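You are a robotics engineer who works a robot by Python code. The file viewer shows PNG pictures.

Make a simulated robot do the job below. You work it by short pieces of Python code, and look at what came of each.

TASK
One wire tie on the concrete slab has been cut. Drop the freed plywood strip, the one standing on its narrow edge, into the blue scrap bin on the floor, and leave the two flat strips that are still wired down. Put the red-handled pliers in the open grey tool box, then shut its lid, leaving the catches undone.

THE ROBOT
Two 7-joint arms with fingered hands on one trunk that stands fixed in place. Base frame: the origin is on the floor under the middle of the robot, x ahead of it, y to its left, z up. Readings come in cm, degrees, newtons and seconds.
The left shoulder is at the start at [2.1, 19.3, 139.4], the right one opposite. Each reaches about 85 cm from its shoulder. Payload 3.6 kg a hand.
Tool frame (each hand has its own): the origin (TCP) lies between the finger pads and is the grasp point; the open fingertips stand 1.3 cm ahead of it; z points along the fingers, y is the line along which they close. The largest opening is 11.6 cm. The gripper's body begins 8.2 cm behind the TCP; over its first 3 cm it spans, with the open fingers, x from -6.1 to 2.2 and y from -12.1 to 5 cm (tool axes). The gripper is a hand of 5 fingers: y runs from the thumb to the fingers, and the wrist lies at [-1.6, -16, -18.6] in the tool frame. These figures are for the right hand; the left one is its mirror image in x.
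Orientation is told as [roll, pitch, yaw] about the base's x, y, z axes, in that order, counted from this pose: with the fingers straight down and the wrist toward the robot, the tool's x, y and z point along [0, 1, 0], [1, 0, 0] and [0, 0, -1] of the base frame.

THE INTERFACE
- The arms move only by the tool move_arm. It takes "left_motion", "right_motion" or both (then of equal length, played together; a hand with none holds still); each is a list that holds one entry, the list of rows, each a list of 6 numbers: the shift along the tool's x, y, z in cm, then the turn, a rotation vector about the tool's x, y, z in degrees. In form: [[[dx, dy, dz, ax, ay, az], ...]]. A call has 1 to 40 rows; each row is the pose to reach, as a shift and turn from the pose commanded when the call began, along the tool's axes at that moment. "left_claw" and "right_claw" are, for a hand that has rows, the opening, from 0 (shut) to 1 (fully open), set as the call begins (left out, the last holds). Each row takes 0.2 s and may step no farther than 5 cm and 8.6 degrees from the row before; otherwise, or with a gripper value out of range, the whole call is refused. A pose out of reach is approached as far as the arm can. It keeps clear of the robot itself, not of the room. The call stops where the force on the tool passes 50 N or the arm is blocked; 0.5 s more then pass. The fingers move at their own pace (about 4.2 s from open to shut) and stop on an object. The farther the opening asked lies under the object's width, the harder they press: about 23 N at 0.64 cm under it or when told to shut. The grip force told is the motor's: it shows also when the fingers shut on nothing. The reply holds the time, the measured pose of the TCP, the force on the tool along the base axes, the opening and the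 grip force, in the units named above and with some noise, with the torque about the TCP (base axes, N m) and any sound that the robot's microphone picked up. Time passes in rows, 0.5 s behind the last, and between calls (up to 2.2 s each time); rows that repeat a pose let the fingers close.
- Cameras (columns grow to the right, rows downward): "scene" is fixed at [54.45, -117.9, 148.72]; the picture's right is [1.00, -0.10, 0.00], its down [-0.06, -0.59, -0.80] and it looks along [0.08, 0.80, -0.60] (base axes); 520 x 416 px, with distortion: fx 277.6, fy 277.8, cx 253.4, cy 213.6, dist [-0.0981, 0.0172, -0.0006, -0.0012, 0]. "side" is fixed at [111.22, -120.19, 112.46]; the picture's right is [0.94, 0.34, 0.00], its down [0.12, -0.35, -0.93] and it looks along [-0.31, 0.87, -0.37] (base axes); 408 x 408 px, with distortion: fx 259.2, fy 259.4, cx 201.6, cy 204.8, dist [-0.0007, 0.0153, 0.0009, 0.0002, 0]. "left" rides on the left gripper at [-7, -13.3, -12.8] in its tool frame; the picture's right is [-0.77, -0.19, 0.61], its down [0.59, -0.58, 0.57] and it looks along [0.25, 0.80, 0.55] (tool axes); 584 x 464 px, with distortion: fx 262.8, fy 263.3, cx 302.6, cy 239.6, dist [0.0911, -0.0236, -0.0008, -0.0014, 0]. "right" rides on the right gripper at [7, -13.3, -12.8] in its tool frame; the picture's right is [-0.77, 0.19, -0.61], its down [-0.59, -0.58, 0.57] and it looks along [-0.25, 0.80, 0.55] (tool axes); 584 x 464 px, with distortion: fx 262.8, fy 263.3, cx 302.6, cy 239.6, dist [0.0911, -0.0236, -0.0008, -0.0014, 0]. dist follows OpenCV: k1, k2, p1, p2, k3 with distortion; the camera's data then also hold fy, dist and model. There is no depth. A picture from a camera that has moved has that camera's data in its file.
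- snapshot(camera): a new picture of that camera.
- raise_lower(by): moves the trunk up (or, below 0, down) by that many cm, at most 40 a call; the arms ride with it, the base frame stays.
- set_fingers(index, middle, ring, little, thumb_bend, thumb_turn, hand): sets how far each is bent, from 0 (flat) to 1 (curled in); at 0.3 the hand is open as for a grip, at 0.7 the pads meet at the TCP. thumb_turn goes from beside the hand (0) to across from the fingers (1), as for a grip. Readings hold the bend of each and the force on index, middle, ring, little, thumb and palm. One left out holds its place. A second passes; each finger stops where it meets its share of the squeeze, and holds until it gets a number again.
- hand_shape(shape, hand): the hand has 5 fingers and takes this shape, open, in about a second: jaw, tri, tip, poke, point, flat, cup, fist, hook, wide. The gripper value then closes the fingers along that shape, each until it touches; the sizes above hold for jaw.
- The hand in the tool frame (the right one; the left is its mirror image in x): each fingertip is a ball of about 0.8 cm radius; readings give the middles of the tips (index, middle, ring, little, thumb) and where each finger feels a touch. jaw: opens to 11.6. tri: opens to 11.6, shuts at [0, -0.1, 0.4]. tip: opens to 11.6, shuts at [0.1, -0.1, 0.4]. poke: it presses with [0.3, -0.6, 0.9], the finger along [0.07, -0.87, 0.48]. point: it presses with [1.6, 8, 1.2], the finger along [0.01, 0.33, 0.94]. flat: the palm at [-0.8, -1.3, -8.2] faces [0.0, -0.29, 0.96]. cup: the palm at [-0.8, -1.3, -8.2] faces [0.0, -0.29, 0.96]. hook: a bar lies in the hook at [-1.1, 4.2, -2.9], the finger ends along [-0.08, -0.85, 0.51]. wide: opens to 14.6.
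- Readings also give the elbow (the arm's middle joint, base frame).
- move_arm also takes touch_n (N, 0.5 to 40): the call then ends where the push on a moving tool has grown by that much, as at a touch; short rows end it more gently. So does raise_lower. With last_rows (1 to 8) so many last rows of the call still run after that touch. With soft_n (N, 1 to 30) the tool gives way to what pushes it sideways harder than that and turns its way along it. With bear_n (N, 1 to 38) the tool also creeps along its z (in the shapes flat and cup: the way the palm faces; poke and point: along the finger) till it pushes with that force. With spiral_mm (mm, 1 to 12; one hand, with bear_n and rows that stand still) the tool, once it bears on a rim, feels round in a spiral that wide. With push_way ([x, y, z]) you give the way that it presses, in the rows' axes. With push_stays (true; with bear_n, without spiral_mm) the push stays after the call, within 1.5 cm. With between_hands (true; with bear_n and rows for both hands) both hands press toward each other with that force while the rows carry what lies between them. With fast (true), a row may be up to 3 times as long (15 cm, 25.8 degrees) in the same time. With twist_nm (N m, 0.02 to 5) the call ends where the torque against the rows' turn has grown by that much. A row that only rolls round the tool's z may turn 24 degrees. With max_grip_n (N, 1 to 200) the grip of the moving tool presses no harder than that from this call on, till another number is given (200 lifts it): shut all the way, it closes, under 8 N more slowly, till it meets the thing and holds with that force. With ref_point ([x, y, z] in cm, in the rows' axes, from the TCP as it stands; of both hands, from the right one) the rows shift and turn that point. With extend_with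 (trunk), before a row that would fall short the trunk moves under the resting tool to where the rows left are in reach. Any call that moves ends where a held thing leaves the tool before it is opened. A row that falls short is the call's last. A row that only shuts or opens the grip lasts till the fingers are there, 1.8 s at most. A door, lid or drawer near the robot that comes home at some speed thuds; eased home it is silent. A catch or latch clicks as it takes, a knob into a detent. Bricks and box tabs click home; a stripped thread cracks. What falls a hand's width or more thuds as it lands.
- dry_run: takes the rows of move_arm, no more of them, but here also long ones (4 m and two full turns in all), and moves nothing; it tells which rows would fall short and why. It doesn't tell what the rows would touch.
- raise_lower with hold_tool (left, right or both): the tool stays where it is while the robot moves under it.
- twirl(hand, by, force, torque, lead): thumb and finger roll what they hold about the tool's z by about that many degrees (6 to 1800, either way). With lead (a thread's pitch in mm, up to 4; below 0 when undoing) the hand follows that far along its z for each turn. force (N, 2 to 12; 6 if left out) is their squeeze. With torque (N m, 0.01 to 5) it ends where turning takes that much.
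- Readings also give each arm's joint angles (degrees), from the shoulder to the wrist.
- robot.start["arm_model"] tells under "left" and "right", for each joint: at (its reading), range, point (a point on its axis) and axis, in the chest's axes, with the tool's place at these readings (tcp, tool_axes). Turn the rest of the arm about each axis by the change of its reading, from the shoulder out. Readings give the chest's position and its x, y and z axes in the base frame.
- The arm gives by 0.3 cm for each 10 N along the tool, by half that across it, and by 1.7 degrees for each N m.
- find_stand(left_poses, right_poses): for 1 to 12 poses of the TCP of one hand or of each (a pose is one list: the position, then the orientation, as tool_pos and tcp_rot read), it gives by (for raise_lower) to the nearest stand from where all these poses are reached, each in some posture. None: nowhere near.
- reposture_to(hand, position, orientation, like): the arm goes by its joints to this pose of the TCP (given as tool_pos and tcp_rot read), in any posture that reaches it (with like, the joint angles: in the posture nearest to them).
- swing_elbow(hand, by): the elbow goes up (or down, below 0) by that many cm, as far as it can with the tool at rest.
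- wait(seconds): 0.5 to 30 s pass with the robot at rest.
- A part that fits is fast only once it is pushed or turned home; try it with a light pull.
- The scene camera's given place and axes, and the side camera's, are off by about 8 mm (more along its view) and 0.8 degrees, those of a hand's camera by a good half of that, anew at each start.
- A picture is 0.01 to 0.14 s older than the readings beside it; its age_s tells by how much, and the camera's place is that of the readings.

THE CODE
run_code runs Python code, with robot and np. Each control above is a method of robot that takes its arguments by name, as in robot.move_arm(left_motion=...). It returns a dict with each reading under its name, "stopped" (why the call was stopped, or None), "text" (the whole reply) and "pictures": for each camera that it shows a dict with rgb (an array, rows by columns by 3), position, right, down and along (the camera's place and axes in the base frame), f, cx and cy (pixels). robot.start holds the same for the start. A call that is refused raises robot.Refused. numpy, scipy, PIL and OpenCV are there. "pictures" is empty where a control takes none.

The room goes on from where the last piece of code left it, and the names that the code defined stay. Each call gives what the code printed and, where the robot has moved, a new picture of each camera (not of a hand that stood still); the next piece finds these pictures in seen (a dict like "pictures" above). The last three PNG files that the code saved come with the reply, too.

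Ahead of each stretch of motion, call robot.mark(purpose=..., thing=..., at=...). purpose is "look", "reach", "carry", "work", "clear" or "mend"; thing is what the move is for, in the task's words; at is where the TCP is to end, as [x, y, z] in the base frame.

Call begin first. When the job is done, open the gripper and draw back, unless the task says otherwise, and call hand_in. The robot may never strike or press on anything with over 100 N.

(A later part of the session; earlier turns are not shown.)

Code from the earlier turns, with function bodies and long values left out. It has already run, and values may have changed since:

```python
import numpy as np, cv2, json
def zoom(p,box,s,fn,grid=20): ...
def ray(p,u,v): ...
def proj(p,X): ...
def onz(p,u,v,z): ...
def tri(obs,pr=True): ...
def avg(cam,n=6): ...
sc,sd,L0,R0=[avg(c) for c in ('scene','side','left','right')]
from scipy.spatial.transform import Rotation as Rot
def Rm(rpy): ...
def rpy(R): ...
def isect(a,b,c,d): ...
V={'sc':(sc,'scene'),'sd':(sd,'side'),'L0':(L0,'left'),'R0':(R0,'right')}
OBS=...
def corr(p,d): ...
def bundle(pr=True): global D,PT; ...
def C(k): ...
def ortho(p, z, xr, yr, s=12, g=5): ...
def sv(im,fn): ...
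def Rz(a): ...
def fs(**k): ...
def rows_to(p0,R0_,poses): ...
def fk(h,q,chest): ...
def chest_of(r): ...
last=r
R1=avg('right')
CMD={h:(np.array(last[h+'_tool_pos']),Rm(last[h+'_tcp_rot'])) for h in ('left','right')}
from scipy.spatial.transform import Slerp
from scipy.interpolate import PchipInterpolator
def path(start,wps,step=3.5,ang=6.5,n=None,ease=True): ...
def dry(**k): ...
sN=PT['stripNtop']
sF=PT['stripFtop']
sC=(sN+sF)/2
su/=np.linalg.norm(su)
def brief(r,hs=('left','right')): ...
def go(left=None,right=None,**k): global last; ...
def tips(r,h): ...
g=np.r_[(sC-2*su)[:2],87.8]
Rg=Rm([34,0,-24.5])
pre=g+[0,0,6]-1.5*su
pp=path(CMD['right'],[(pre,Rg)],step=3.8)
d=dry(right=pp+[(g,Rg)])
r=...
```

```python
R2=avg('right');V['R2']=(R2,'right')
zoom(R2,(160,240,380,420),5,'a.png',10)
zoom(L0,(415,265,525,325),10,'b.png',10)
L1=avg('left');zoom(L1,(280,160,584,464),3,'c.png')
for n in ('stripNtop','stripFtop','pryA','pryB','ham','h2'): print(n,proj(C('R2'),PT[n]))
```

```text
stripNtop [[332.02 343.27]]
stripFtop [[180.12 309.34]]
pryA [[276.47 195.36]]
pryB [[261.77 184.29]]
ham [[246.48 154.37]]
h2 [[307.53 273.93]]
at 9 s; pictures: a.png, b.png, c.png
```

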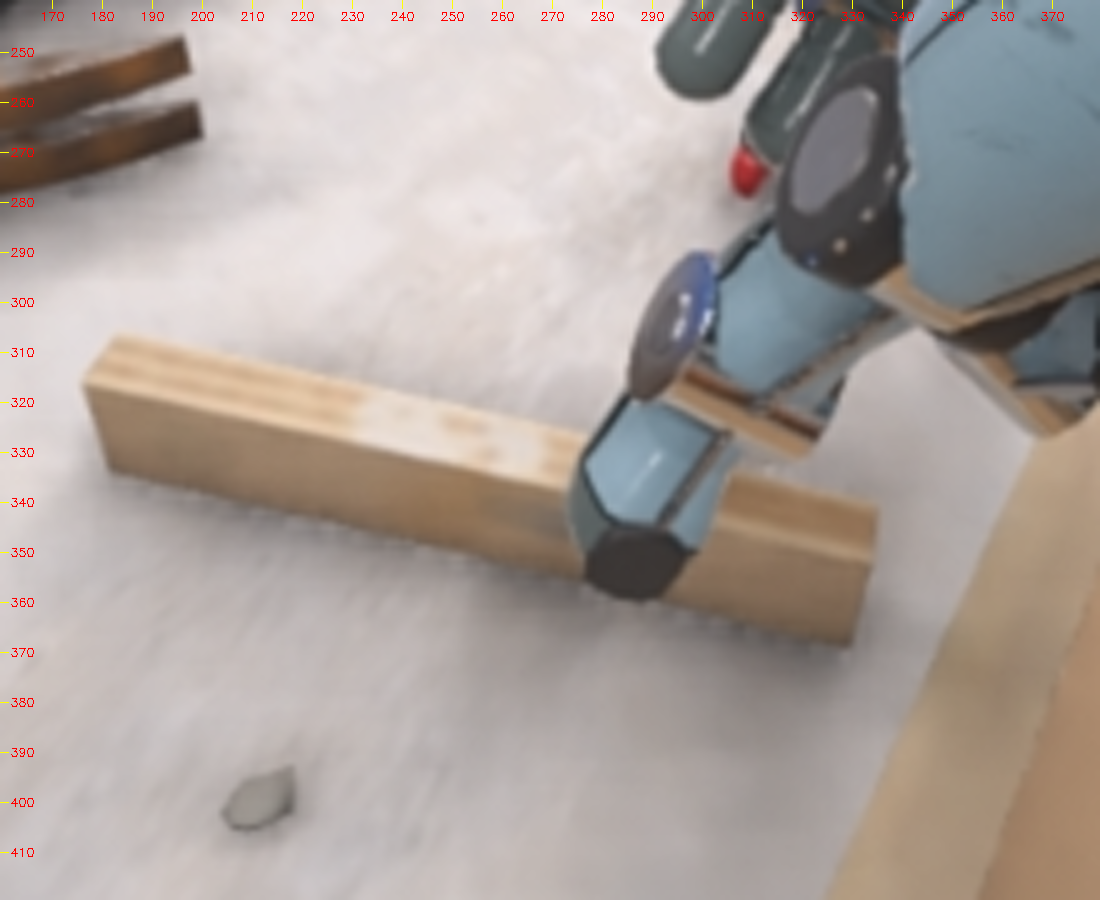

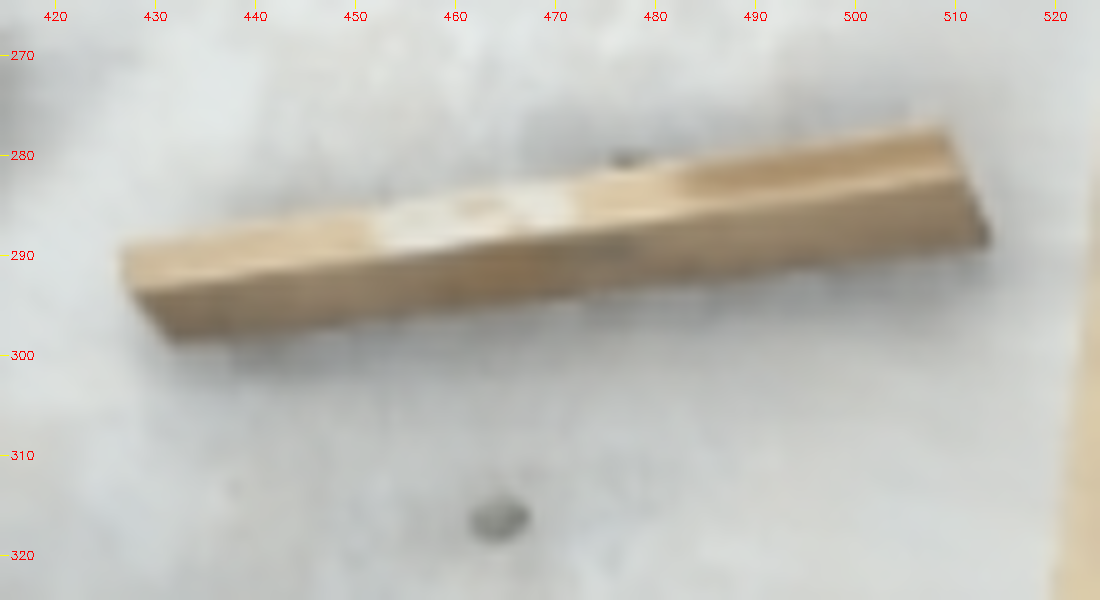

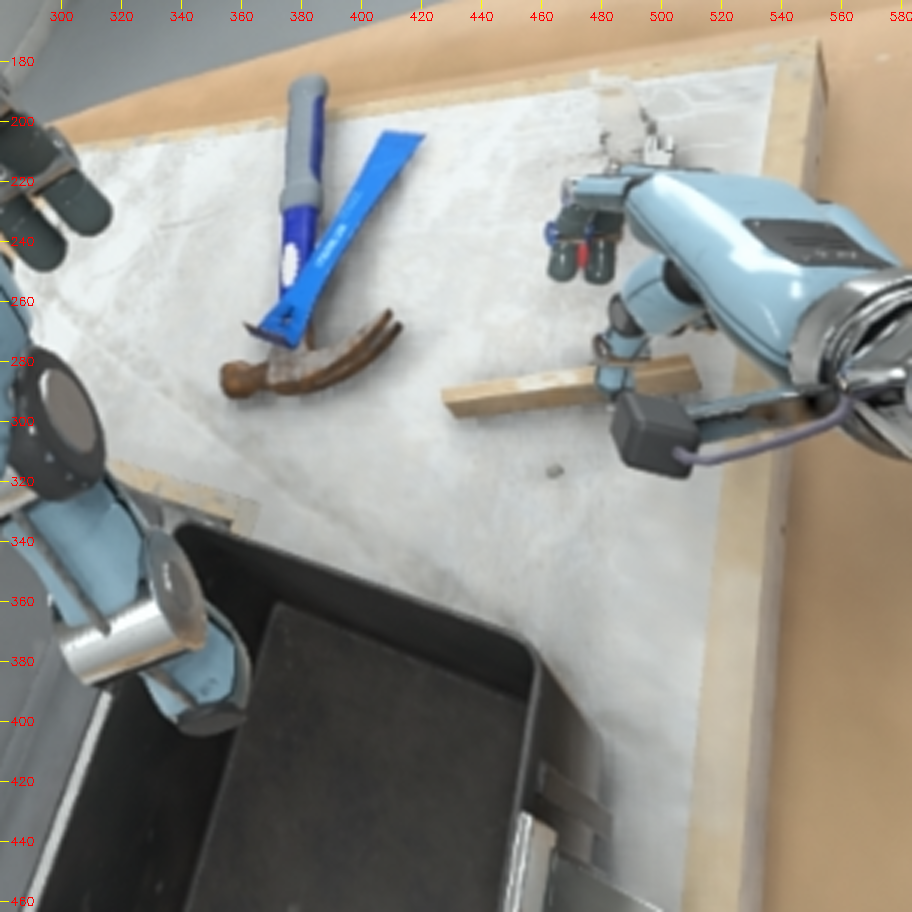

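```python
OBS['sFa']={'R2':(176,316.3),'L0':(427.7,293.6)}
OBS['sFb']={'R2':(183,306.5),'L0':(426.2,289)}
OBS['sFc']={'R2':(181.5,333.5),'L0':(431.8,299.2)}
OBS['sNa']={'R2':(334,352),'L0':(511,282.2)}
OBS['sNb']={'R2':(335.3,341),'L0':(509,277.3)}
OBS['sNc']={'R2':(329.7,369),'L0':(513.7,289.2)}
OBS['chip']={'R2':(211.5,399.5),'L0':(464.3,316.2)}
OBS['pryA']['R2']=(276.5,196.3)
OBS.pop('stripNtop');OBS.pop('stripFtop')
bundle(False);print(D)
for n in ('sFa','sFb','sFc','sNa','sNb','sNc','chip','corner','inner','mark1','h1','h2'): print(n,PT[n],{k:(proj(C(k),PT[n])[0]-uv).round(1).tolist() for k,uv in OBS[n].items()})
print(proj(C('R2'),tips(last,'right')))
print(proj(corr(L1,D['left']),tips(last,'right')))
```

```text
{'scene': array([ 0.25, -0.71,  0.37,  0.25,  0.29,  1.19]), 'side': array([-0.29,  0.17, -0.39, -0.17, -0.25, -0.26]), 'left': array([-0.3 ,  0.38,  0.38, -0.36, -0.68, -0.33]), 'right': array([ 0.13,  0.12,  0.73, -0.32,  0.04, -0.25])}
sFa [58.77 40.18 88.59] {'R2': [0.0, -0.0], 'L0': [-0.0, 0.1]}
sFb [60.09 39.88 88.13] {'R2': [0.0, -0.0], 'L0': [-0.0, 0.1]}
sFc [58.95 40.23 85.96] {'R2': [-0.0, 0.0], 'L0': [-0.0, -0.1]}
sNa [53.06 28.42 88.86] {'R2': [0.0, 0.1], 'L0': [-0.1, -0.1]}
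sNb [53.78 28.1  89.07] {'R2': [-0.0, -0.0], 'L0': [0.1, 0.1]}
sNc [52.78 28.59 86.98] {'R2': [-0.0, 0.0], 'L0': [-0.0, -0.1]}
chip [52.88 37.5  86.18] {'R2': [-0.1, -0.1], 'L0': [0.2, 0.3]}
corner [70.48  7.11 85.34] {'sc': [0.2, 0.2], 'sd': [-0.1, 0.1], 'L0': [-0.1, -0.5], 'R0': [-0.1, 0.0], 'R1': [-0.2, 0.1]}
inner [70.37  9.78 85.48] {'R0': [-0.2, -0.2], 'R1': [0.1, 0.1], 'L0': [0.0, 0.0]}
mark1 [72.8  19.82 85.59] {'R0': [0.2, 0.3], 'R1': [0.1, -0.2], 'L0': [-0.0, 0.4]}
h1 [59.69 23.5  86.32] {'R0': [0.4, 0.5], 'L0': [-0.3, 0.7], 'sc': [-0.3, -0.7], 'sd': [0.1, -0.2], 'R1': [0.1, -0.1]}
h2 [63.66 27.47 86.36] {'L0': [0.1, 0.4], 'sc': [-0.3, -0.2], 'sd': [-0.1, 0.1], 'R1': [0.1, -0.1]}
[[295.98 250.86]
 [315.52 265.64]
 [385.36 306.  ]
 [415.29 316.  ]
 [282.99 337.92]]
[[464.48 249.67]
 [478.02 250.84]
 [517.66 263.43]
 [532.   262.44]
 [482.   287.16]]
at 9 s; pictures: none, as the robot has not moved
```

```python
a=onz(C('R2'),181.5,333.5,85.5);b=onz(C('R2'),329.7,369,85.5);print(a,b,onz(C('L0'),431.8,299.2,85.5),onz(C('L0'),513.7,289.2,85.5))
g=np.array([55.95,32.2,87.6]);Rg=Rm([34,0,-25])
pp=path(CMD['right'],[(g,Rg)],step=1.5)
d=dry(right=pp);print(d)
robot.mark(purpose='reach',thing='freed plywood strip',at=g.tolist())
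r=go(right=pp,right_claw=0.36,touch_n=6);print(tips(r,'right'))
if not r['stopped']:
    r=go(right=[CMD['right']],right_claw=0,max_grip_n=16);print(tips(r,'right'))
```

```text
[59.28 40.34 85.5 ] [53.46 28.14 85.5 ] [59.2  40.25 85.5 ] [53.5 28.3 85.5]
every row is in reach
t 12.7 stopped stopped in row 7 (right hand): the force on the tool changed by as much as was asked; the commanded pose now lies on the row's line, as far along as the tool got chest [6.87, 0.04, 104.39]
right {'tool_pos': [55.99, 32.04, 87.88], 'tcp_rot': [33.9, -0.1, -24.9], 'force': [0.0, 0.3, 2.7], 'moment': [-0.11, 0.04, 0.0], 'grip_width': 4.21, 'grip_force': 0.1, 'shape': 'tri', 'bend': [0.55, 0.55, 0.95, 0.96, 0.56, 1.0], 'finger forces': [0.1, 0.0, 2.4, 0.1, 0.0, 0.1], 'fingertips': [[0.93, 2.95, 0.52], [-0.88, 2.98, 0.4], [-2.59, -2.56, -5.11], [-3.73, -2.94, -5.97], [-0.07, -2.94, 0.48]], 'touch': [None, None, [-3.47, 0.34, -2.41], None, None], 'joint angles': [112.3, -6.8, -79.8, 67.8, -142.1, 90.0, -38.8], 'elbow': [36.96, -0.5, 106.32], "joints allow a turn about the tool's z of": [0.0, -40.0]}
stopped in row 7 (right hand) the force on the tool changed by as much as was asked; the commanded pose now lies on the row's line, as far along as the tool got
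[[59.11 31.76 87.97]
 [58.48 30.32 87.06]
 [51.56 28.58 90.67]
 [50.61 27.45 90.75]
 [53.41 33.47 87.44]]
at 13 s; pictures: scene, right, side
```

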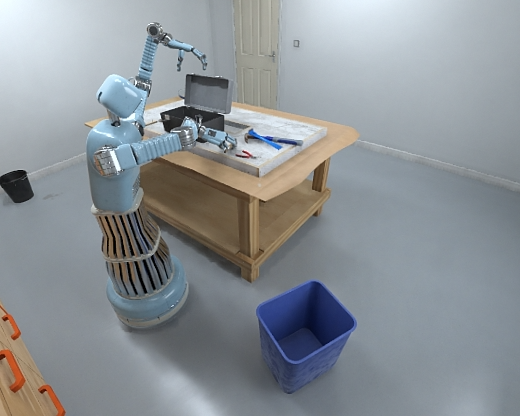

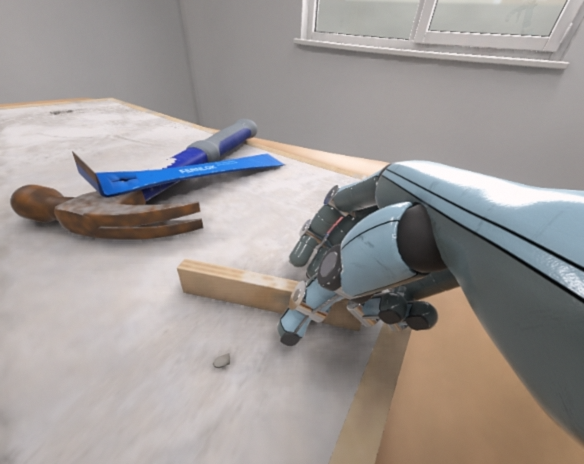

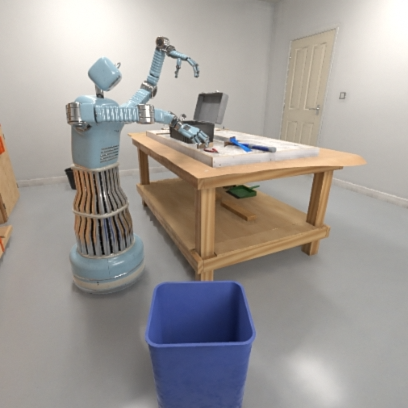

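```python
r=go(right=[CMD['right']],right_claw=0,max_grip_n=14);print(tips(r,'right'))
R3=avg('right',3);zoom(R3,(160,200,440,400),4,'a.png')
L1=avg('left',3);zoom(L1,(400,220,560,340),6,'b.png')
```

```text
t 15.0 stopped None chest [6.88, 0.04, 104.39]
right {'tool_pos': [55.99, 32.04, 87.88], 'tcp_rot': [33.9, -0.1, -24.9], 'force': [0.5, -0.2, 0.8], 'mean force': [0.45, 0.45, 1.91], 'moment': [-0.01, -0.02, 0.0], 'grip_width': 0.71, 'grip_force': 10.2, 'shape': 'tri', 'bend': [0.7, 0.7, 0.99, 1.0, 0.66, 1.0], 'finger forces': [4.4, 3.9, 0.0, 0.1, 8.0, 0.0], 'fingertips': [[0.85, 0.79, 0.33], [-1.02, 0.78, 0.49], [-2.62, -2.7, -5.86], [-3.72, -2.79, -6.68], [0.0, -1.51, 0.29]], 'touch': [[0.96, 0.17, 0.47], [-0.98, 0.21, 0.43], None, None, [0.05, -0.88, 0.35]], 'joint angles': [112.3, -6.8, -79.9, 67.8, -142.1, 90.0, -38.6], 'elbow': [36.96, -0.5, 106.32], "joints allow a turn about the tool's z of": [0.0, -40.0]}
[[57.08 32.51 88.08]
 [56.46 31.19 86.91]
 [51.24 28.24 91.28]
 [50.59 27.04 91.34]
 [54.69 32.82 87.64]]
at 15 s; pictures: scene, right, side, a.png, b.png
```

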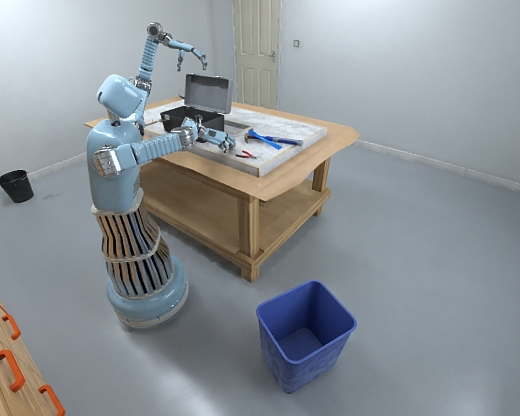

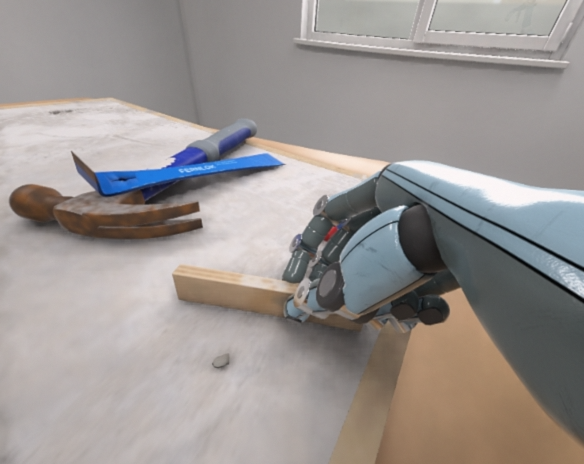

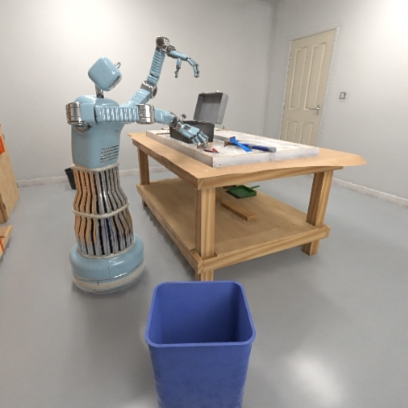

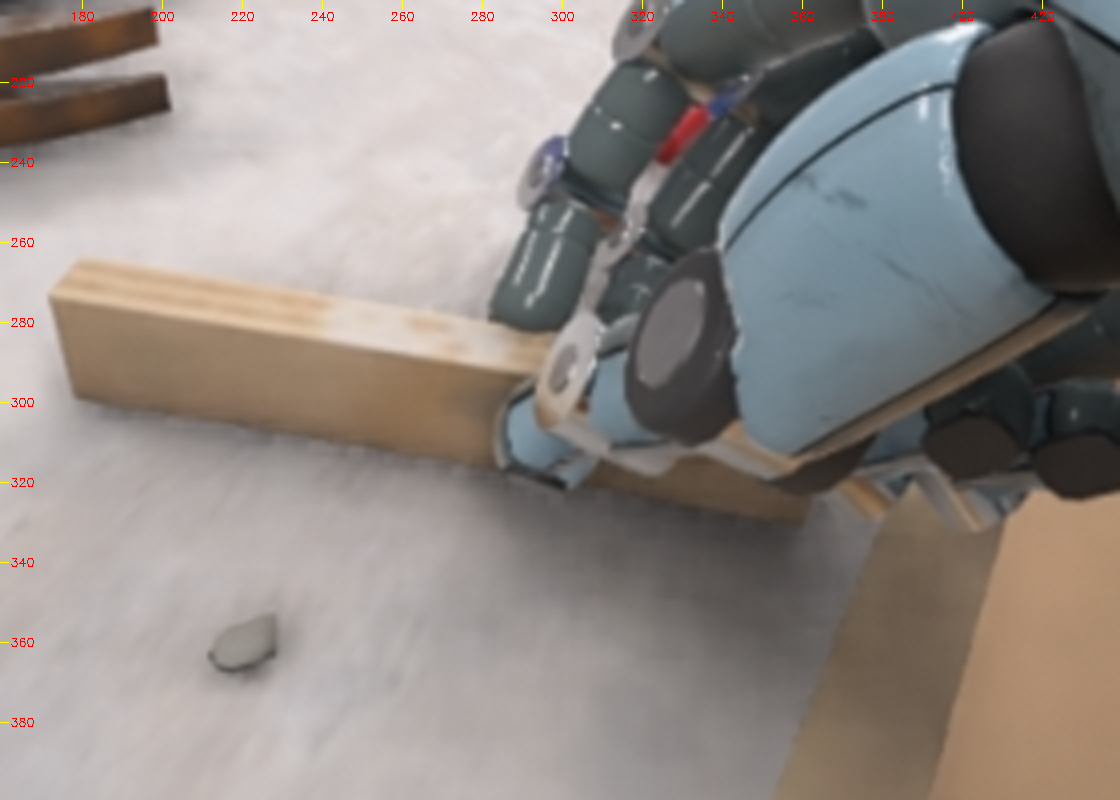

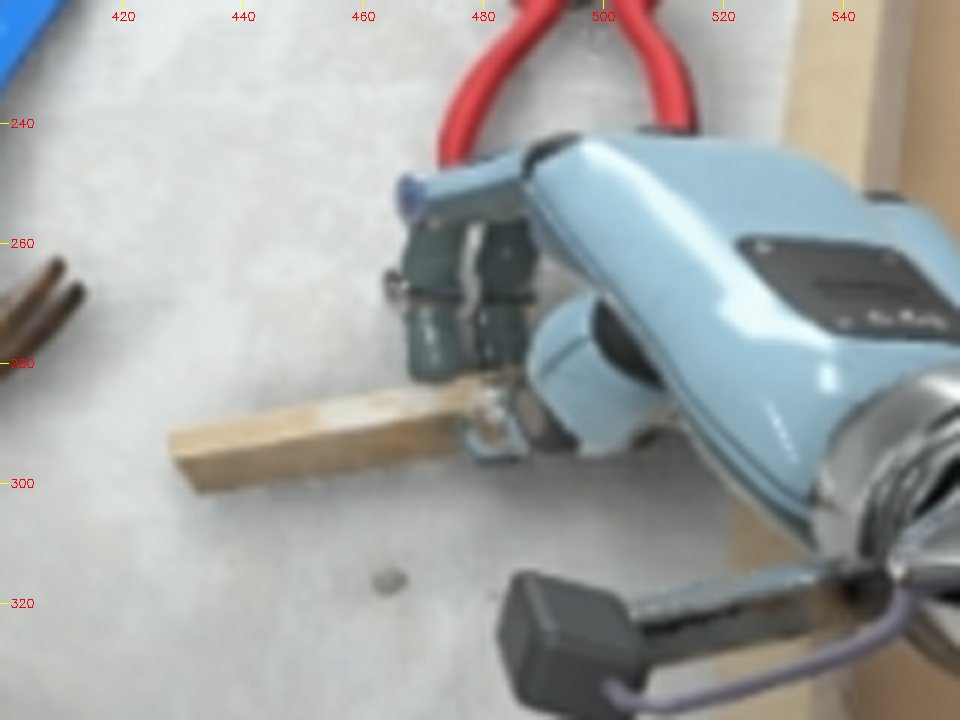

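```python
p0,Rc=CMD['right']
def carry(end,Re):
    return path(CMD['right'],[(p0+[-0.3,-1.0,4],Rc),(p0+[2,-9,9],Rm([32,0,-22])),([66,-12,96],Rm([25,-10,-20])),([72,-34,90],Rm([22,Re[1]*0.9,Re[2]])),(end,Rm(Re))],step=3.8)
for end in ([77,-48,74],[77,-48,80],[79,-49,80],[79,-49,85],[75,-48,70]):
    print(end)
    for Re in ([20,-15,-25],[20,-25,-30],[10,-25,-28]):
        print('  ',Re,dry(right=carry(end,Re))[:170])
for z in (50,55,60): print(z,[fs(right_poses=[[81,-50,z,15,p,-28]]) for p in (0,-10,-20)])
```

```text
[77, -48, 74]
   [20, -15, -25] every row is in reach
   [20, -25, -30] right hand would fall short: row 21, 22, 23, 24, 25, 26, 27, 28 (row 21: joint 5 at its end (1 is at the shoulder); short by 2.8 cm and 2.0 degrees; another posture of th
   [10, -25, -28] right hand would fall short: row 21, 22, 23, 24, 25, 26, 27, 28 (row 21: joint 5 at its end (1 is at the shoulder); short by 1.5 cm and 1.0 degrees; another posture of th
[77, -48, 80]
   [20, -15, -25] every row is in reach
   [20, -25, -30] right hand would fall short: row 21, 22, 23, 24, 25, 26, 27 (row 21: joint 5 at its end (1 is at the shoulder); short by 1.3 cm and 2.0 degrees; another posture of the ar
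   [10, -25, -28] right hand would fall short: row 21, 22, 23, 24, 25, 26, 27 (row 21: joint 5 at its end (1 is at the shoulder); short by 1.6 cm and 1.0 degrees; another posture of the ar
[79, -49, 80]
   [20, -15, -25] every row is in reach
   [20, -25, -30] right hand would fall short: row 21, 22, 23, 24, 25, 26, 27 (row 21: joint 5 at its end (1 is at the shoulder); short by 3.5 cm and 2.0 degrees; another posture of the ar
   [10, -25, -28] right hand would fall short: row 21, 22, 23, 24, 25, 26, 27 (row 21: joint 5 at its end (1 is at the shoulder); short by 2.8 cm and 2.0 degrees; another posture of the ar
[79, -49, 85]
   [20, -15, -25] every row is in reach
   [20, -25, -30] right hand would fall short: row 20, 21, 22, 23, 24 (row 20: joint 5 at its end (1 is at the shoulder); short by 1.5 cm and 1.0 degrees; another posture of the arm reache
   [10, -25, -28] right hand would fall short: row 20, 21, 22, 23, 24, 25, 26 (row 20: joint 5 at its end (1 is at the shoulder); short by 0.7 cm and 1.0 degrees; another posture of the ar
[75, -48, 70]
   [20, -15, -25] every row is in reach
   [20, -25, -30] right hand would fall short: row 20, 21, 22, 23, 24, 25, 26, 27, 28 (row 20: joint 5 at its end (1 is at the shoulder); short by 0.9 cm and 1.0 degrees; another posture o
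   [10, -25, -28] right hand would fall short: row 21, 22, 23, 24, 25, 26, 27, 28 (row 21: joint 5 at its end (1 is at the shoulder); short by 3.1 cm and 2.0 degrees; another posture of th
50 [-20.0, -20.0, -20.0]
55 [-20.0, -20.0, -20.0]
60 [-20.0, -20.0, -20.0]
at 15 s; pictures: scene, side
```

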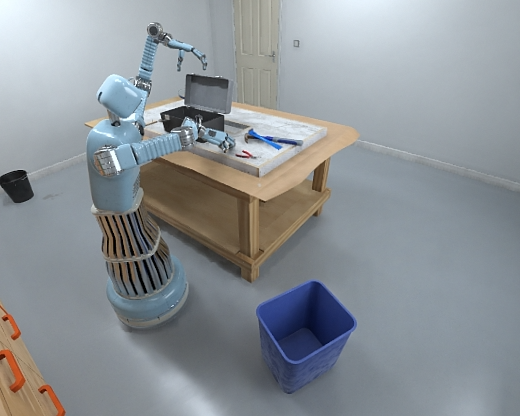

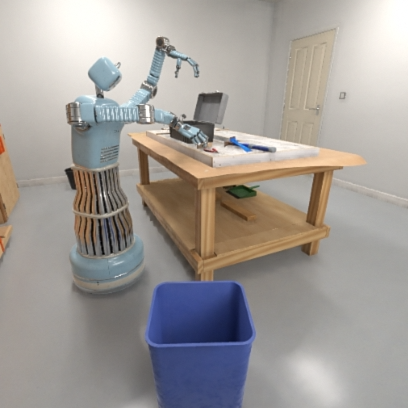

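```python
for end,Re in (([78,-49.5,74],[20,-15,-25]),([77.5,-49,76],[20,-15,-25]),([77,-48,74],[20,-15,-25])):
    pp=carry(end,Re);d=dry(right=pp);print(end,d[:150])
    if 'every row' in d: break
robot.mark(purpose='carry',thing='freed plywood strip',at=[80,-50,55])
r=go(right=pp)
```

```text
[78, -49.5, 74] every row is in reach
t 21.3 stopped None chest [6.91, 0.07, 104.48]
right {'tool_pos': [77.98, -49.33, 73.79], 'tcp_rot': [20.2, -14.7, -24.9], 'force': [0.1, 0.1, -0.1], 'moment': [-0.01, 0.01, -0.02], 'grip_width': 0.64, 'grip_force': 10.2, 'shape': 'tri', 'bend': [0.7, 0.7, 1.0, 1.0, 0.66, 1.0], 'finger forces': [3.3, 4.3, 0.0, 0.1, 7.7, 0.0], 'fingertips': [[0.95, 0.66, 0.25], [-0.9, 0.7, 0.29], [-2.6, -2.47, -6.48], [-3.81, -2.66, -7.22], [-0.19, -1.59, 0.38]], 'touch': [[0.93, 0.09, 0.4], [-0.99, 0.2, 0.3], None, None, [0.05, -0.87, 0.41]], 'joint angles': [63.8, 65.2, -70.2, 46.3, -148.3, 2.8, -92.2], 'elbow': [30.47, -42.22, 97.58], "joints allow a turn about the tool's z of": [50.0, -10.0]}
at 21 s; pictures: scene, right, side
```

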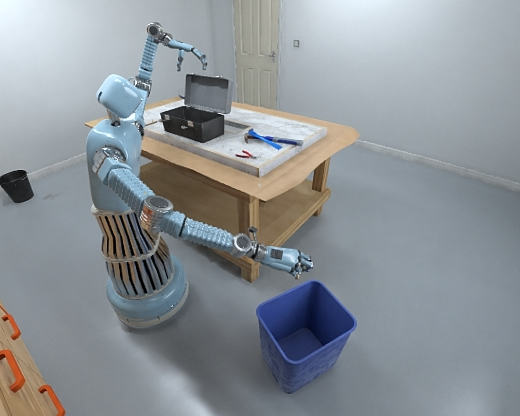

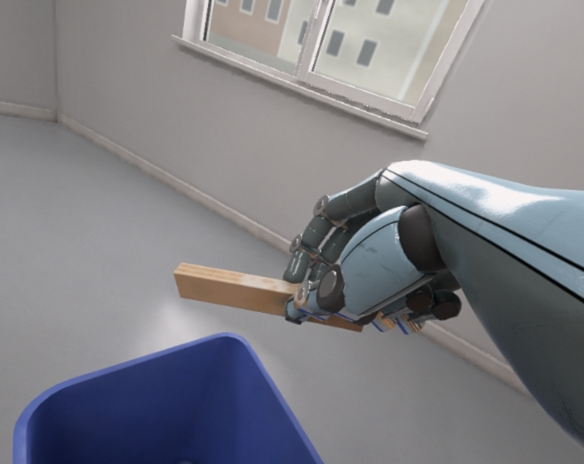

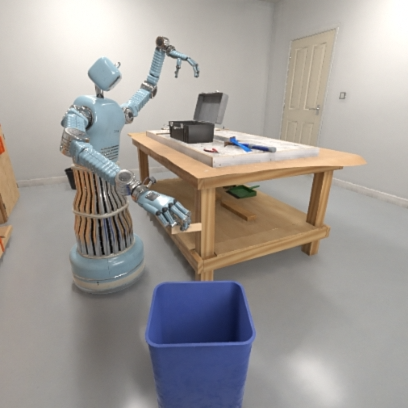

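```python
robot.mark(purpose='carry',thing='freed plywood strip',at=[81,-50.5,50])
r=robot.raise_lower(by=-16);last=r;brief(r);print(r['chest axes'])
def sync(r):
    for h in ('left','right'): CMD[h]=(np.array(r[h+'_tool_pos']),Rm(r[h+'_tcp_rot']))
sync(r)
for end in ([82,-50.5,48],[81,-50.5,50],[80,-50.5,50],[81,-50.5,54]):
    print(end,dry(right=path(CMD['right'],[(end,Rm([16,-10,-25]))],step=2.5))[:200])
```

```text
t 23.8 stopped None chest [13.47, -0.1, 88.46]
left {'tool_pos': [46.03, 45.48, 107.45], 'tcp_rot': [-0.2, 6.9, 0.1], 'force': [-0.5, -0.7, 0.9], 'moment': [0.02, 0.02, 0.02], 'grip_width': 11.58, 'grip_force': 0.0, 'shape': 'jaw', 'bend': [0.3, 0.3, 0.3, 0.3, 0.3, 0.98], 'finger forces': [0.1, 0.0, 0.0, 0.0, 0.1, 0.0], 'fingertips': [[-0.98, 6.56, 0.57], [1.05, 6.6, 0.5], [2.86, 6.59, -0.07], [4.35, 6.65, -2.02], [0.0, -6.69, 0.35]], 'joint angles': [40.7, 113.6, 51.1, 73.1, 95.8, -115.1, 6.1], 'elbow': [21.06, 46.76, 101.56]}
right {'tool_pos': [77.99, -49.4, 57.96], 'tcp_rot': [20.0, -15.0, -25.0], 'force': [-0.3, 0.9, 0.4], 'moment': [0.01, 0.02, -0.04], 'grip_width': 0.65, 'grip_force': 9.9, 'shape': 'tri', 'bend': [0.7, 0.7, 1.0, 1.0, 0.66, 1.0], 'finger forces': [3.8, 4.8, 0.0, 0.0, 8.9, 0.0], 'fingertips': [[0.95, 0.66, 0.25], [-0.9, 0.7, 0.29], [-2.6, -2.47, -6.48], [-3.81, -2.66, -7.22], [0.04, -1.5, 0.4]], 'touch': [[0.88, 0.2, 0.39], [-0.95, 0.2, 0.46], None, None, [0.05, -0.87, 0.3]], 'joint angles': [47.2, 74.6, -31.2, 70.6, -152.4, 15.1, -103.0], 'elbow': [29.04, -46.53, 78.33]}
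the left hand was carried 6.0 cm aside 
[[0.8956, 0.0, -0.4448], [0.0, 1.0, 0.0], [0.4448, 0.0, 0.8956]]
[82, -50.5, 48] every row is in reach
[81, -50.5, 50] every row is in reach
[80, -50.5, 50] every row is in reach
[81, -50.5, 54] every row is in reach
at 24 s; pictures: scene, right, left, side
```

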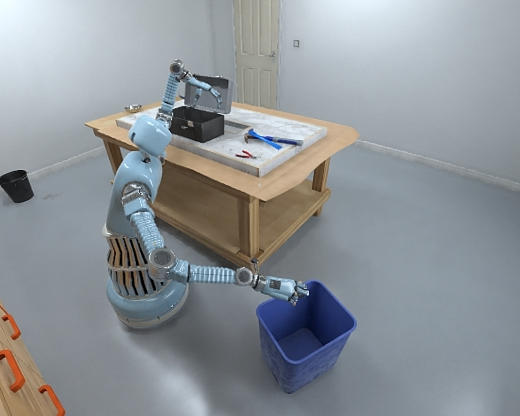

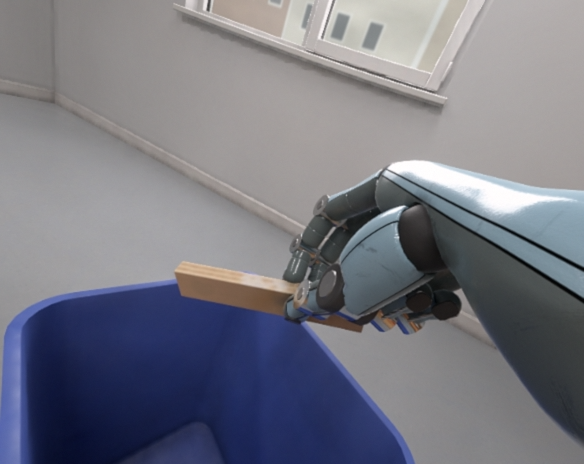

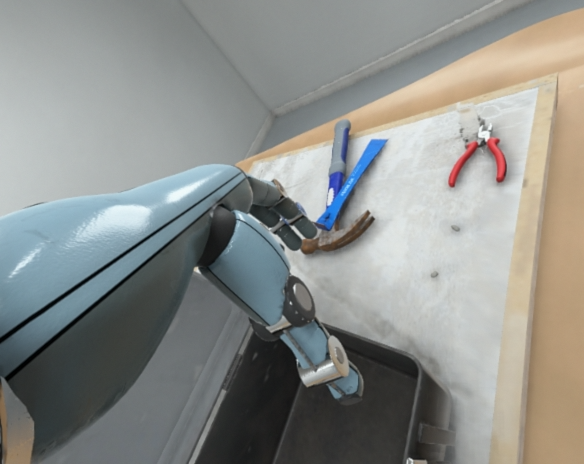

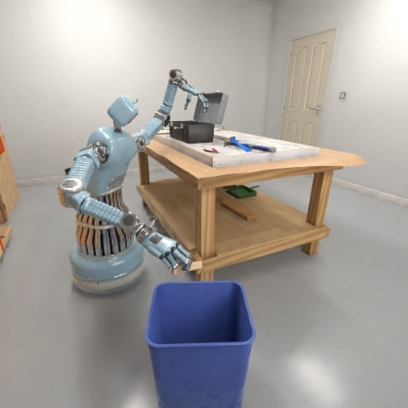

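```python
L2=avg('left');V['L2']=(L2,'left')
end=[82,-50.5,47.5]
pp=path(CMD['right'],[(end,Rm([16,-10,-25]))],step=2.8);d=dry(right=pp);print(d)
robot.mark(purpose='carry',thing='freed plywood strip',at=end)
r=go(right=pp)
if not r['stopped'] and np.linalg.norm(np.array(r['right_tool_pos'])-end)<3:
    robot.mark(purpose='clear',thing='freed plywood strip',at=end)
    r=go(right=[CMD['right']],right_claw=0.6)
    s=avg('scene',3);zoom(s,(240,260,380,400),6,'a.png')
```

```text
every row is in reach
t 25.8 stopped None chest [13.34, 0.08, 88.5]
right {'tool_pos': [81.99, -50.3, 47.45], 'tcp_rot': [16.3, -9.9, -25.1], 'force': [0.2, 0.1, -0.8], 'moment': [0.02, 0.02, -0.01], 'grip_width': 0.63, 'grip_force': 10.3, 'shape': 'tri', 'bend': [0.7, 0.7, 1.0, 1.0, 0.66, 1.0], 'finger forces': [3.8, 4.6, 0.0, 0.0, 8.6, 0.0], 'fingertips': [[0.91, 0.8, 0.34], [-0.94, 0.84, 0.31], [-2.6, -2.47, -6.48], [-3.81, -2.66, -7.22], [0.04, -1.5, 0.4]], 'touch': [[0.94, 0.22, 0.44], [-0.99, 0.21, 0.25], None, None, [0.03, -0.97, 0.42]], 'joint angles': [76.1, 58.1, -87.8, 28.3, -126.5, -6.3, -101.8], 'elbow': [39.63, -37.68, 76.56], "joints allow a turn about the tool's z of": [0.0, 0.0]}
t 27.5 stopped None chest [13.33, 0.08, 88.5]
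right {'tool_pos': [82.01, -50.3, 47.41], 'tcp_rot': [16.3, -9.9, -25.1], 'force': [-0.6, 0.4, -0.3], 'mean force': [-0.04, -0.07, -0.15], 'moment': [0.0, 0.02, 0.0], 'grip_width': 6.79, 'grip_force': 0.0, 'shape': 'tri', 'bend': [0.46, 0.46, 0.95, 0.96, 0.47, 0.99], 'finger forces': [0.0, 0.0, 0.0, 0.0, 0.1, 0.0], 'fingertips': [[0.85, 4.13, 0.38], [-0.95, 4.19, 0.37], [-2.51, -2.65, -5.13], [-3.73, -2.91, -6.05], [-0.01, -4.27, 0.44]], 'joint angles': [76.3, 57.8, -88.7, 27.8, -126.5, -6.6, -101.0], 'elbow': [39.57, -38.1, 76.69], "joints allow a turn about the tool's z of": [0.0, 0.0]}
heard thud
at 28 s; pictures: scene, right, side, a.png
```

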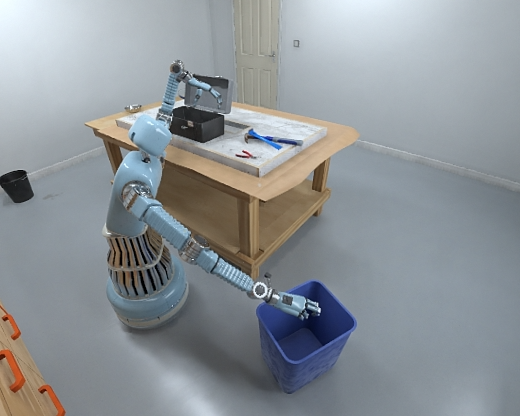

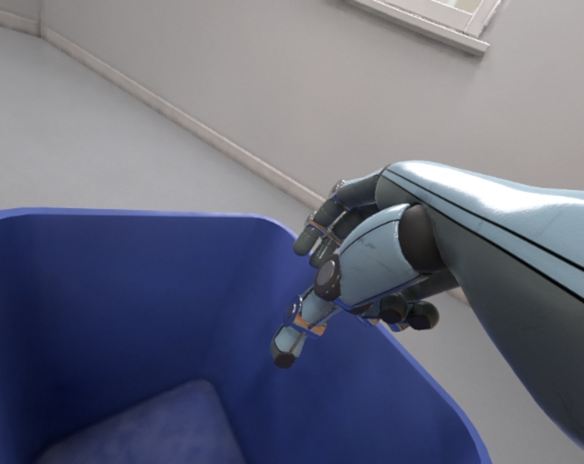

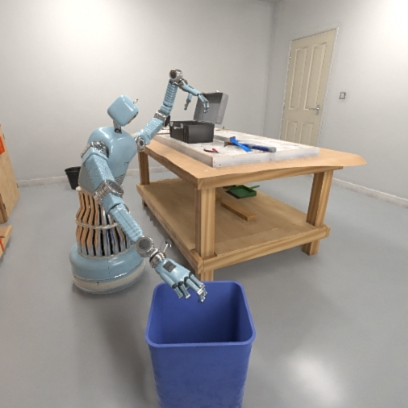

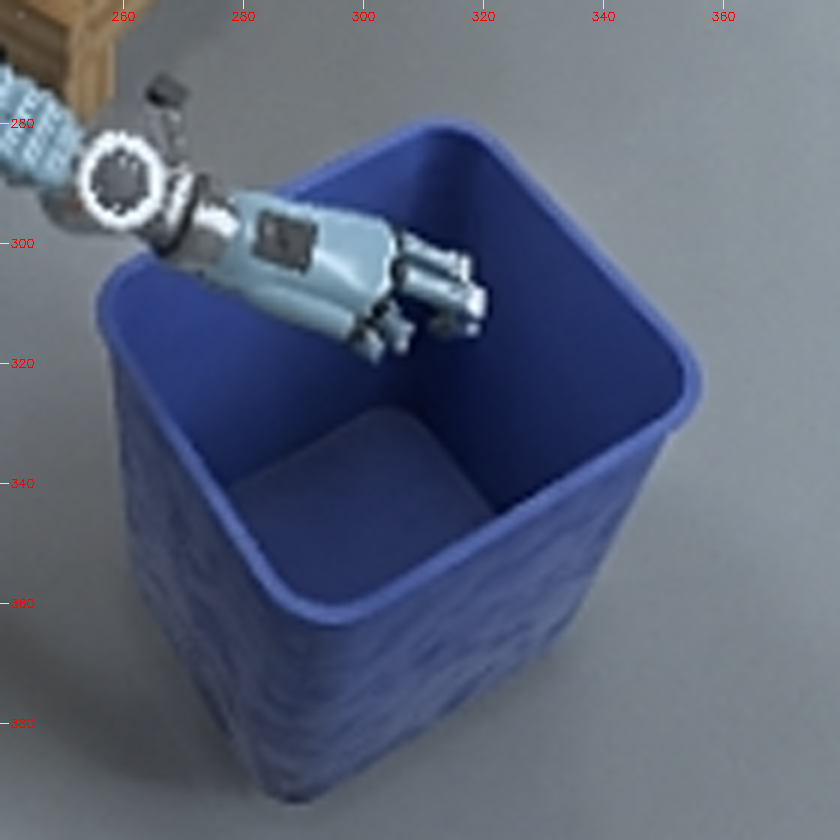

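```python
zoom(L2,(420,60,570,210),7,'a.png',10)
sv(np.hstack([ortho(C(k),86.3,(56,74),(14,31),25,2) for k in ('L2','R1','R0')]),'b.png')
for n in ('corner','inner','mark1','pryA','pryB','h1','h2','chip'): print(n,proj(C('L2'),PT[n]))
poses={'pl':[65.5,22,86.8,0,0,48],'plup':[62,28,102,0,0,48],'boxup':[38,60,106,0,10,70],'box':[37.5,63,87.5,0,12,70],'lidtop':[51,74,116,0,-10,45],'lidmid':[38,61,114,0,-35,45],'lidend':[33,55,103,0,-45,45]}
for k,p in poses.items(): print(k,fs(left_poses=[p]))
print(fs(left_poses=list(poses.values())))
print(fs(left_poses=list(poses.values())[:4]))
for e,o in (([72,-48,62],[0,10,-25]),([72,-48,62],[5,12,-25])):
    print(dry(right=path(CMD['right'],[(e,Rm(o))])))
```

```text
corner [[557.47  73.07]]
inner [[538.48  86.76]]
mark1 [[460.74 129.94]]
pryA [[386.79 138.79]]
pryB [[370.4  138.36]]
h1 [[499.89 179.27]]
h2 [[451.56 184.01]]
chip [[434.14 274.08]]
pl 0.0
plup 0.0
boxup 10.0
box 0.0
lidtop 40.0
lidmid 0.0
lidend 0.0
30.0
10.0
every row is in reach
every row is in reach
at 28 s; pictures: scene, side, a.png, b.png
```

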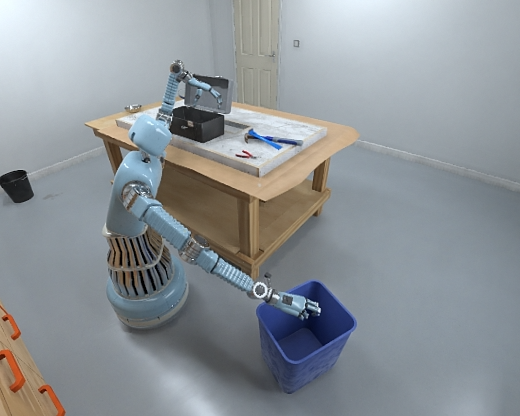

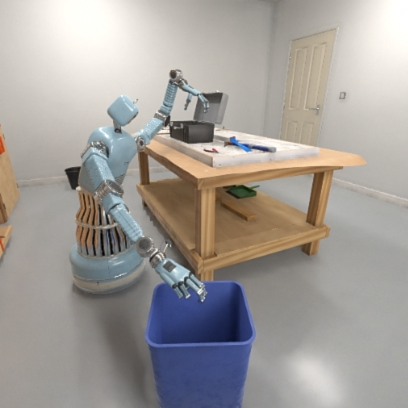

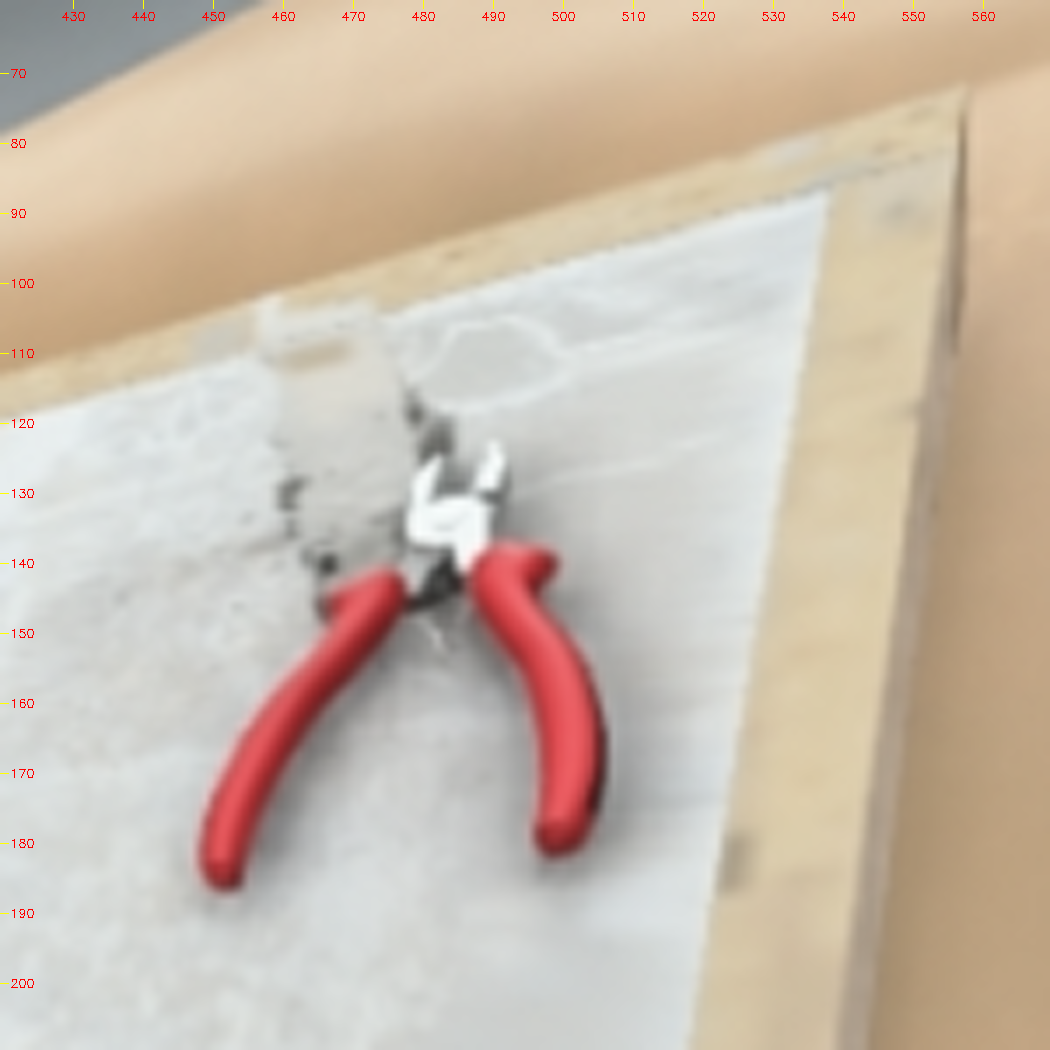

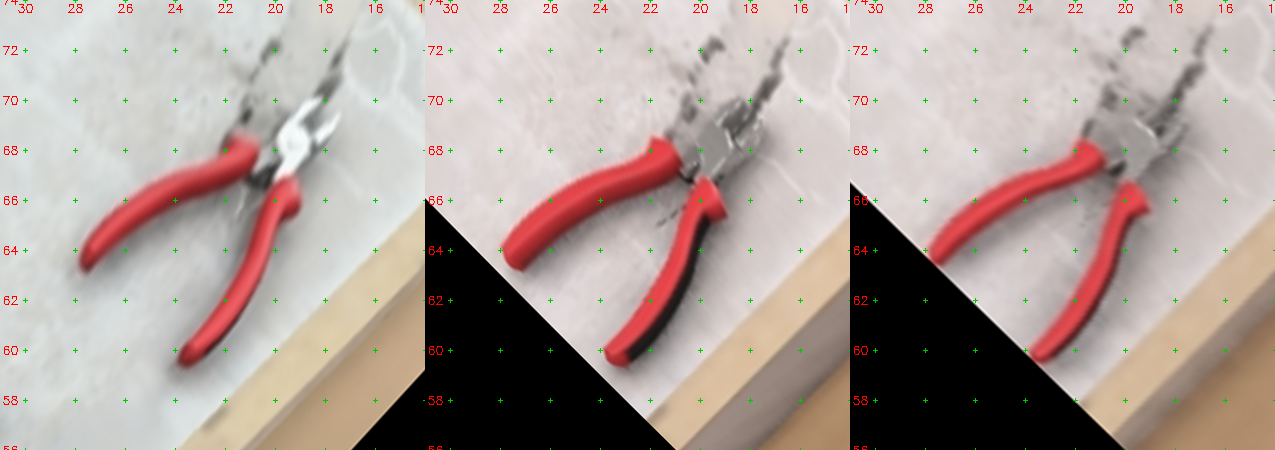

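```python
e=[70,-47,62]
pp=path(CMD['right'],[(e,Rm([0,10,-25]))]);print(dry(right=pp))
robot.mark(purpose='clear',thing='blue scrap bin',at=e)
r=go(right=pp)
```

```text
every row is in reach
t 29.5 stopped None chest [13.33, 0.09, 88.5]
right {'tool_pos': [69.93, -46.84, 61.96], 'tcp_rot': [0.1, 10.1, -24.8], 'force': [0.6, -0.5, 0.7], 'moment': [0.02, 0.0, -0.02], 'grip_width': 6.79, 'grip_force': 0.0, 'shape': 'tri', 'bend': [0.46, 0.46, 0.95, 0.96, 0.47, 0.99], 'finger forces': [0.0, 0.0, 0.0, 0.1, 0.1, 0.0], 'fingertips': [[0.85, 4.13, 0.38], [-0.95, 4.19, 0.37], [-2.51, -2.65, -5.13], [-3.73, -2.91, -6.05], [-0.01, -4.27, 0.44]], 'joint angles': [78.2, 93.0, -65.1, 87.6, -114.7, 47.5, -124.3], 'elbow': [30.38, -47.28, 90.81], "joints allow a turn about the tool's z of": [70.0, -10.0]}
at 30 s; pictures: scene, right, side
```

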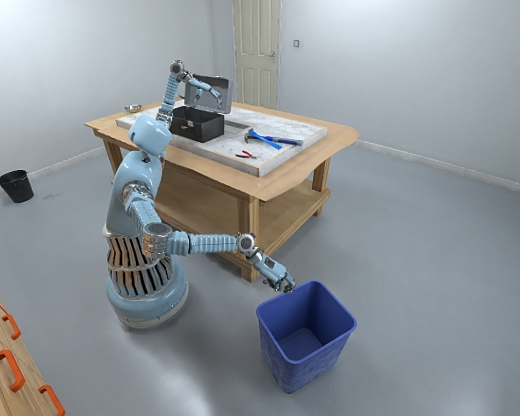

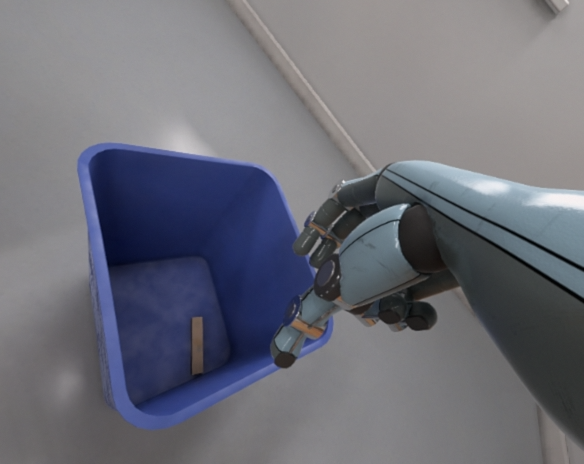

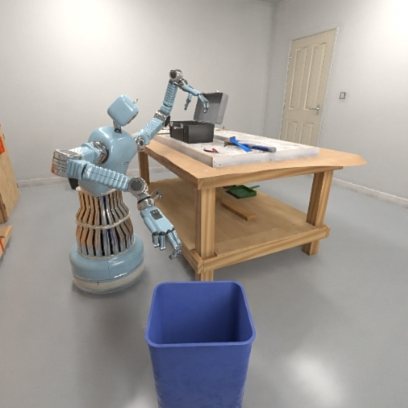

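```python
gp=np.array([65.4,21.95,86.75]);Rp=Rm([0,0,47.4])
robot.mark(purpose='reach',thing='red-handled pliers',at=gp.tolist())
r=robot.raise_lower(by=22,hold_tool='left');last=r;brief(r);print(r['chest axes']);sync(r)
pp=path(CMD['left'],[([59,29,100],Rm([0,2,32])),(gp+[0,0,5],Rp)])
print(len(pp),dry(left=pp+[(gp,Rp)]))
p2=path((gp,Rp),[(gp+[-1,1,8],Rp),([55,42,104],Rm([0,6,55])),([40,61,104],Rm([0,12,65])),([38,63,87.5],Rm([0,12,65]))])
print(len(p2),dry(left=pp+[(gp,Rp)]+p2))
```

```text
t 33.2 stopped None chest [5.02, -0.0, 110.52]
left {'tool_pos': [46.05, 45.47, 107.21], 'tcp_rot': [0.0, 7.4, 0.0], 'force': [-0.6, 0.0, 0.3], 'moment': [0.01, -0.02, -0.03], 'grip_width': 11.58, 'grip_force': 0.1, 'shape': 'jaw', 'bend': [0.3, 0.3, 0.3, 0.3, 0.3, 0.98], 'finger forces': [0.0, 0.0, 0.0, 0.1, 0.0, 0.0], 'fingertips': [[-0.98, 6.56, 0.57], [1.05, 6.6, 0.5], [2.86, 6.59, -0.07], [4.35, 6.65, -2.02], [0.0, -6.69, 0.35]], 'joint angles': [22.2, 76.5, 38.5, 104.8, 76.4, -102.2, 10.6], 'elbow': [14.45, 49.57, 105.24]}
right {'tool_pos': [69.81, -46.92, 83.76], 'tcp_rot': [0.3, 10.3, -24.7], 'force': [0.1, -0.1, 0.3], 'moment': [-0.03, -0.05, 0.0], 'grip_width': 6.79, 'grip_force': 0.0, 'shape': 'tri', 'bend': [0.46, 0.46, 0.95, 0.96, 0.47, 0.99], 'finger forces': [0.0, 0.0, 0.0, 0.0, 0.1, 0.0], 'fingertips': [[0.85, 4.13, 0.38], [-0.95, 4.19, 0.37], [-2.51, -2.65, -5.13], [-3.73, -2.91, -6.05], [-0.01, -4.27, 0.44]], 'joint angles': [69.7, 69.2, -62.2, 59.1, -112.5, 50.9, -141.4], 'elbow': [29.41, -42.88, 108.72]}
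[[0.9865, 0.0, -0.1638], [0.0, 1.0, -0.0001], [0.1638, 0.0001, 0.9865]]
12 every row is in reach
23 every row is in reach
at 33 s; pictures: scene, right, side
```

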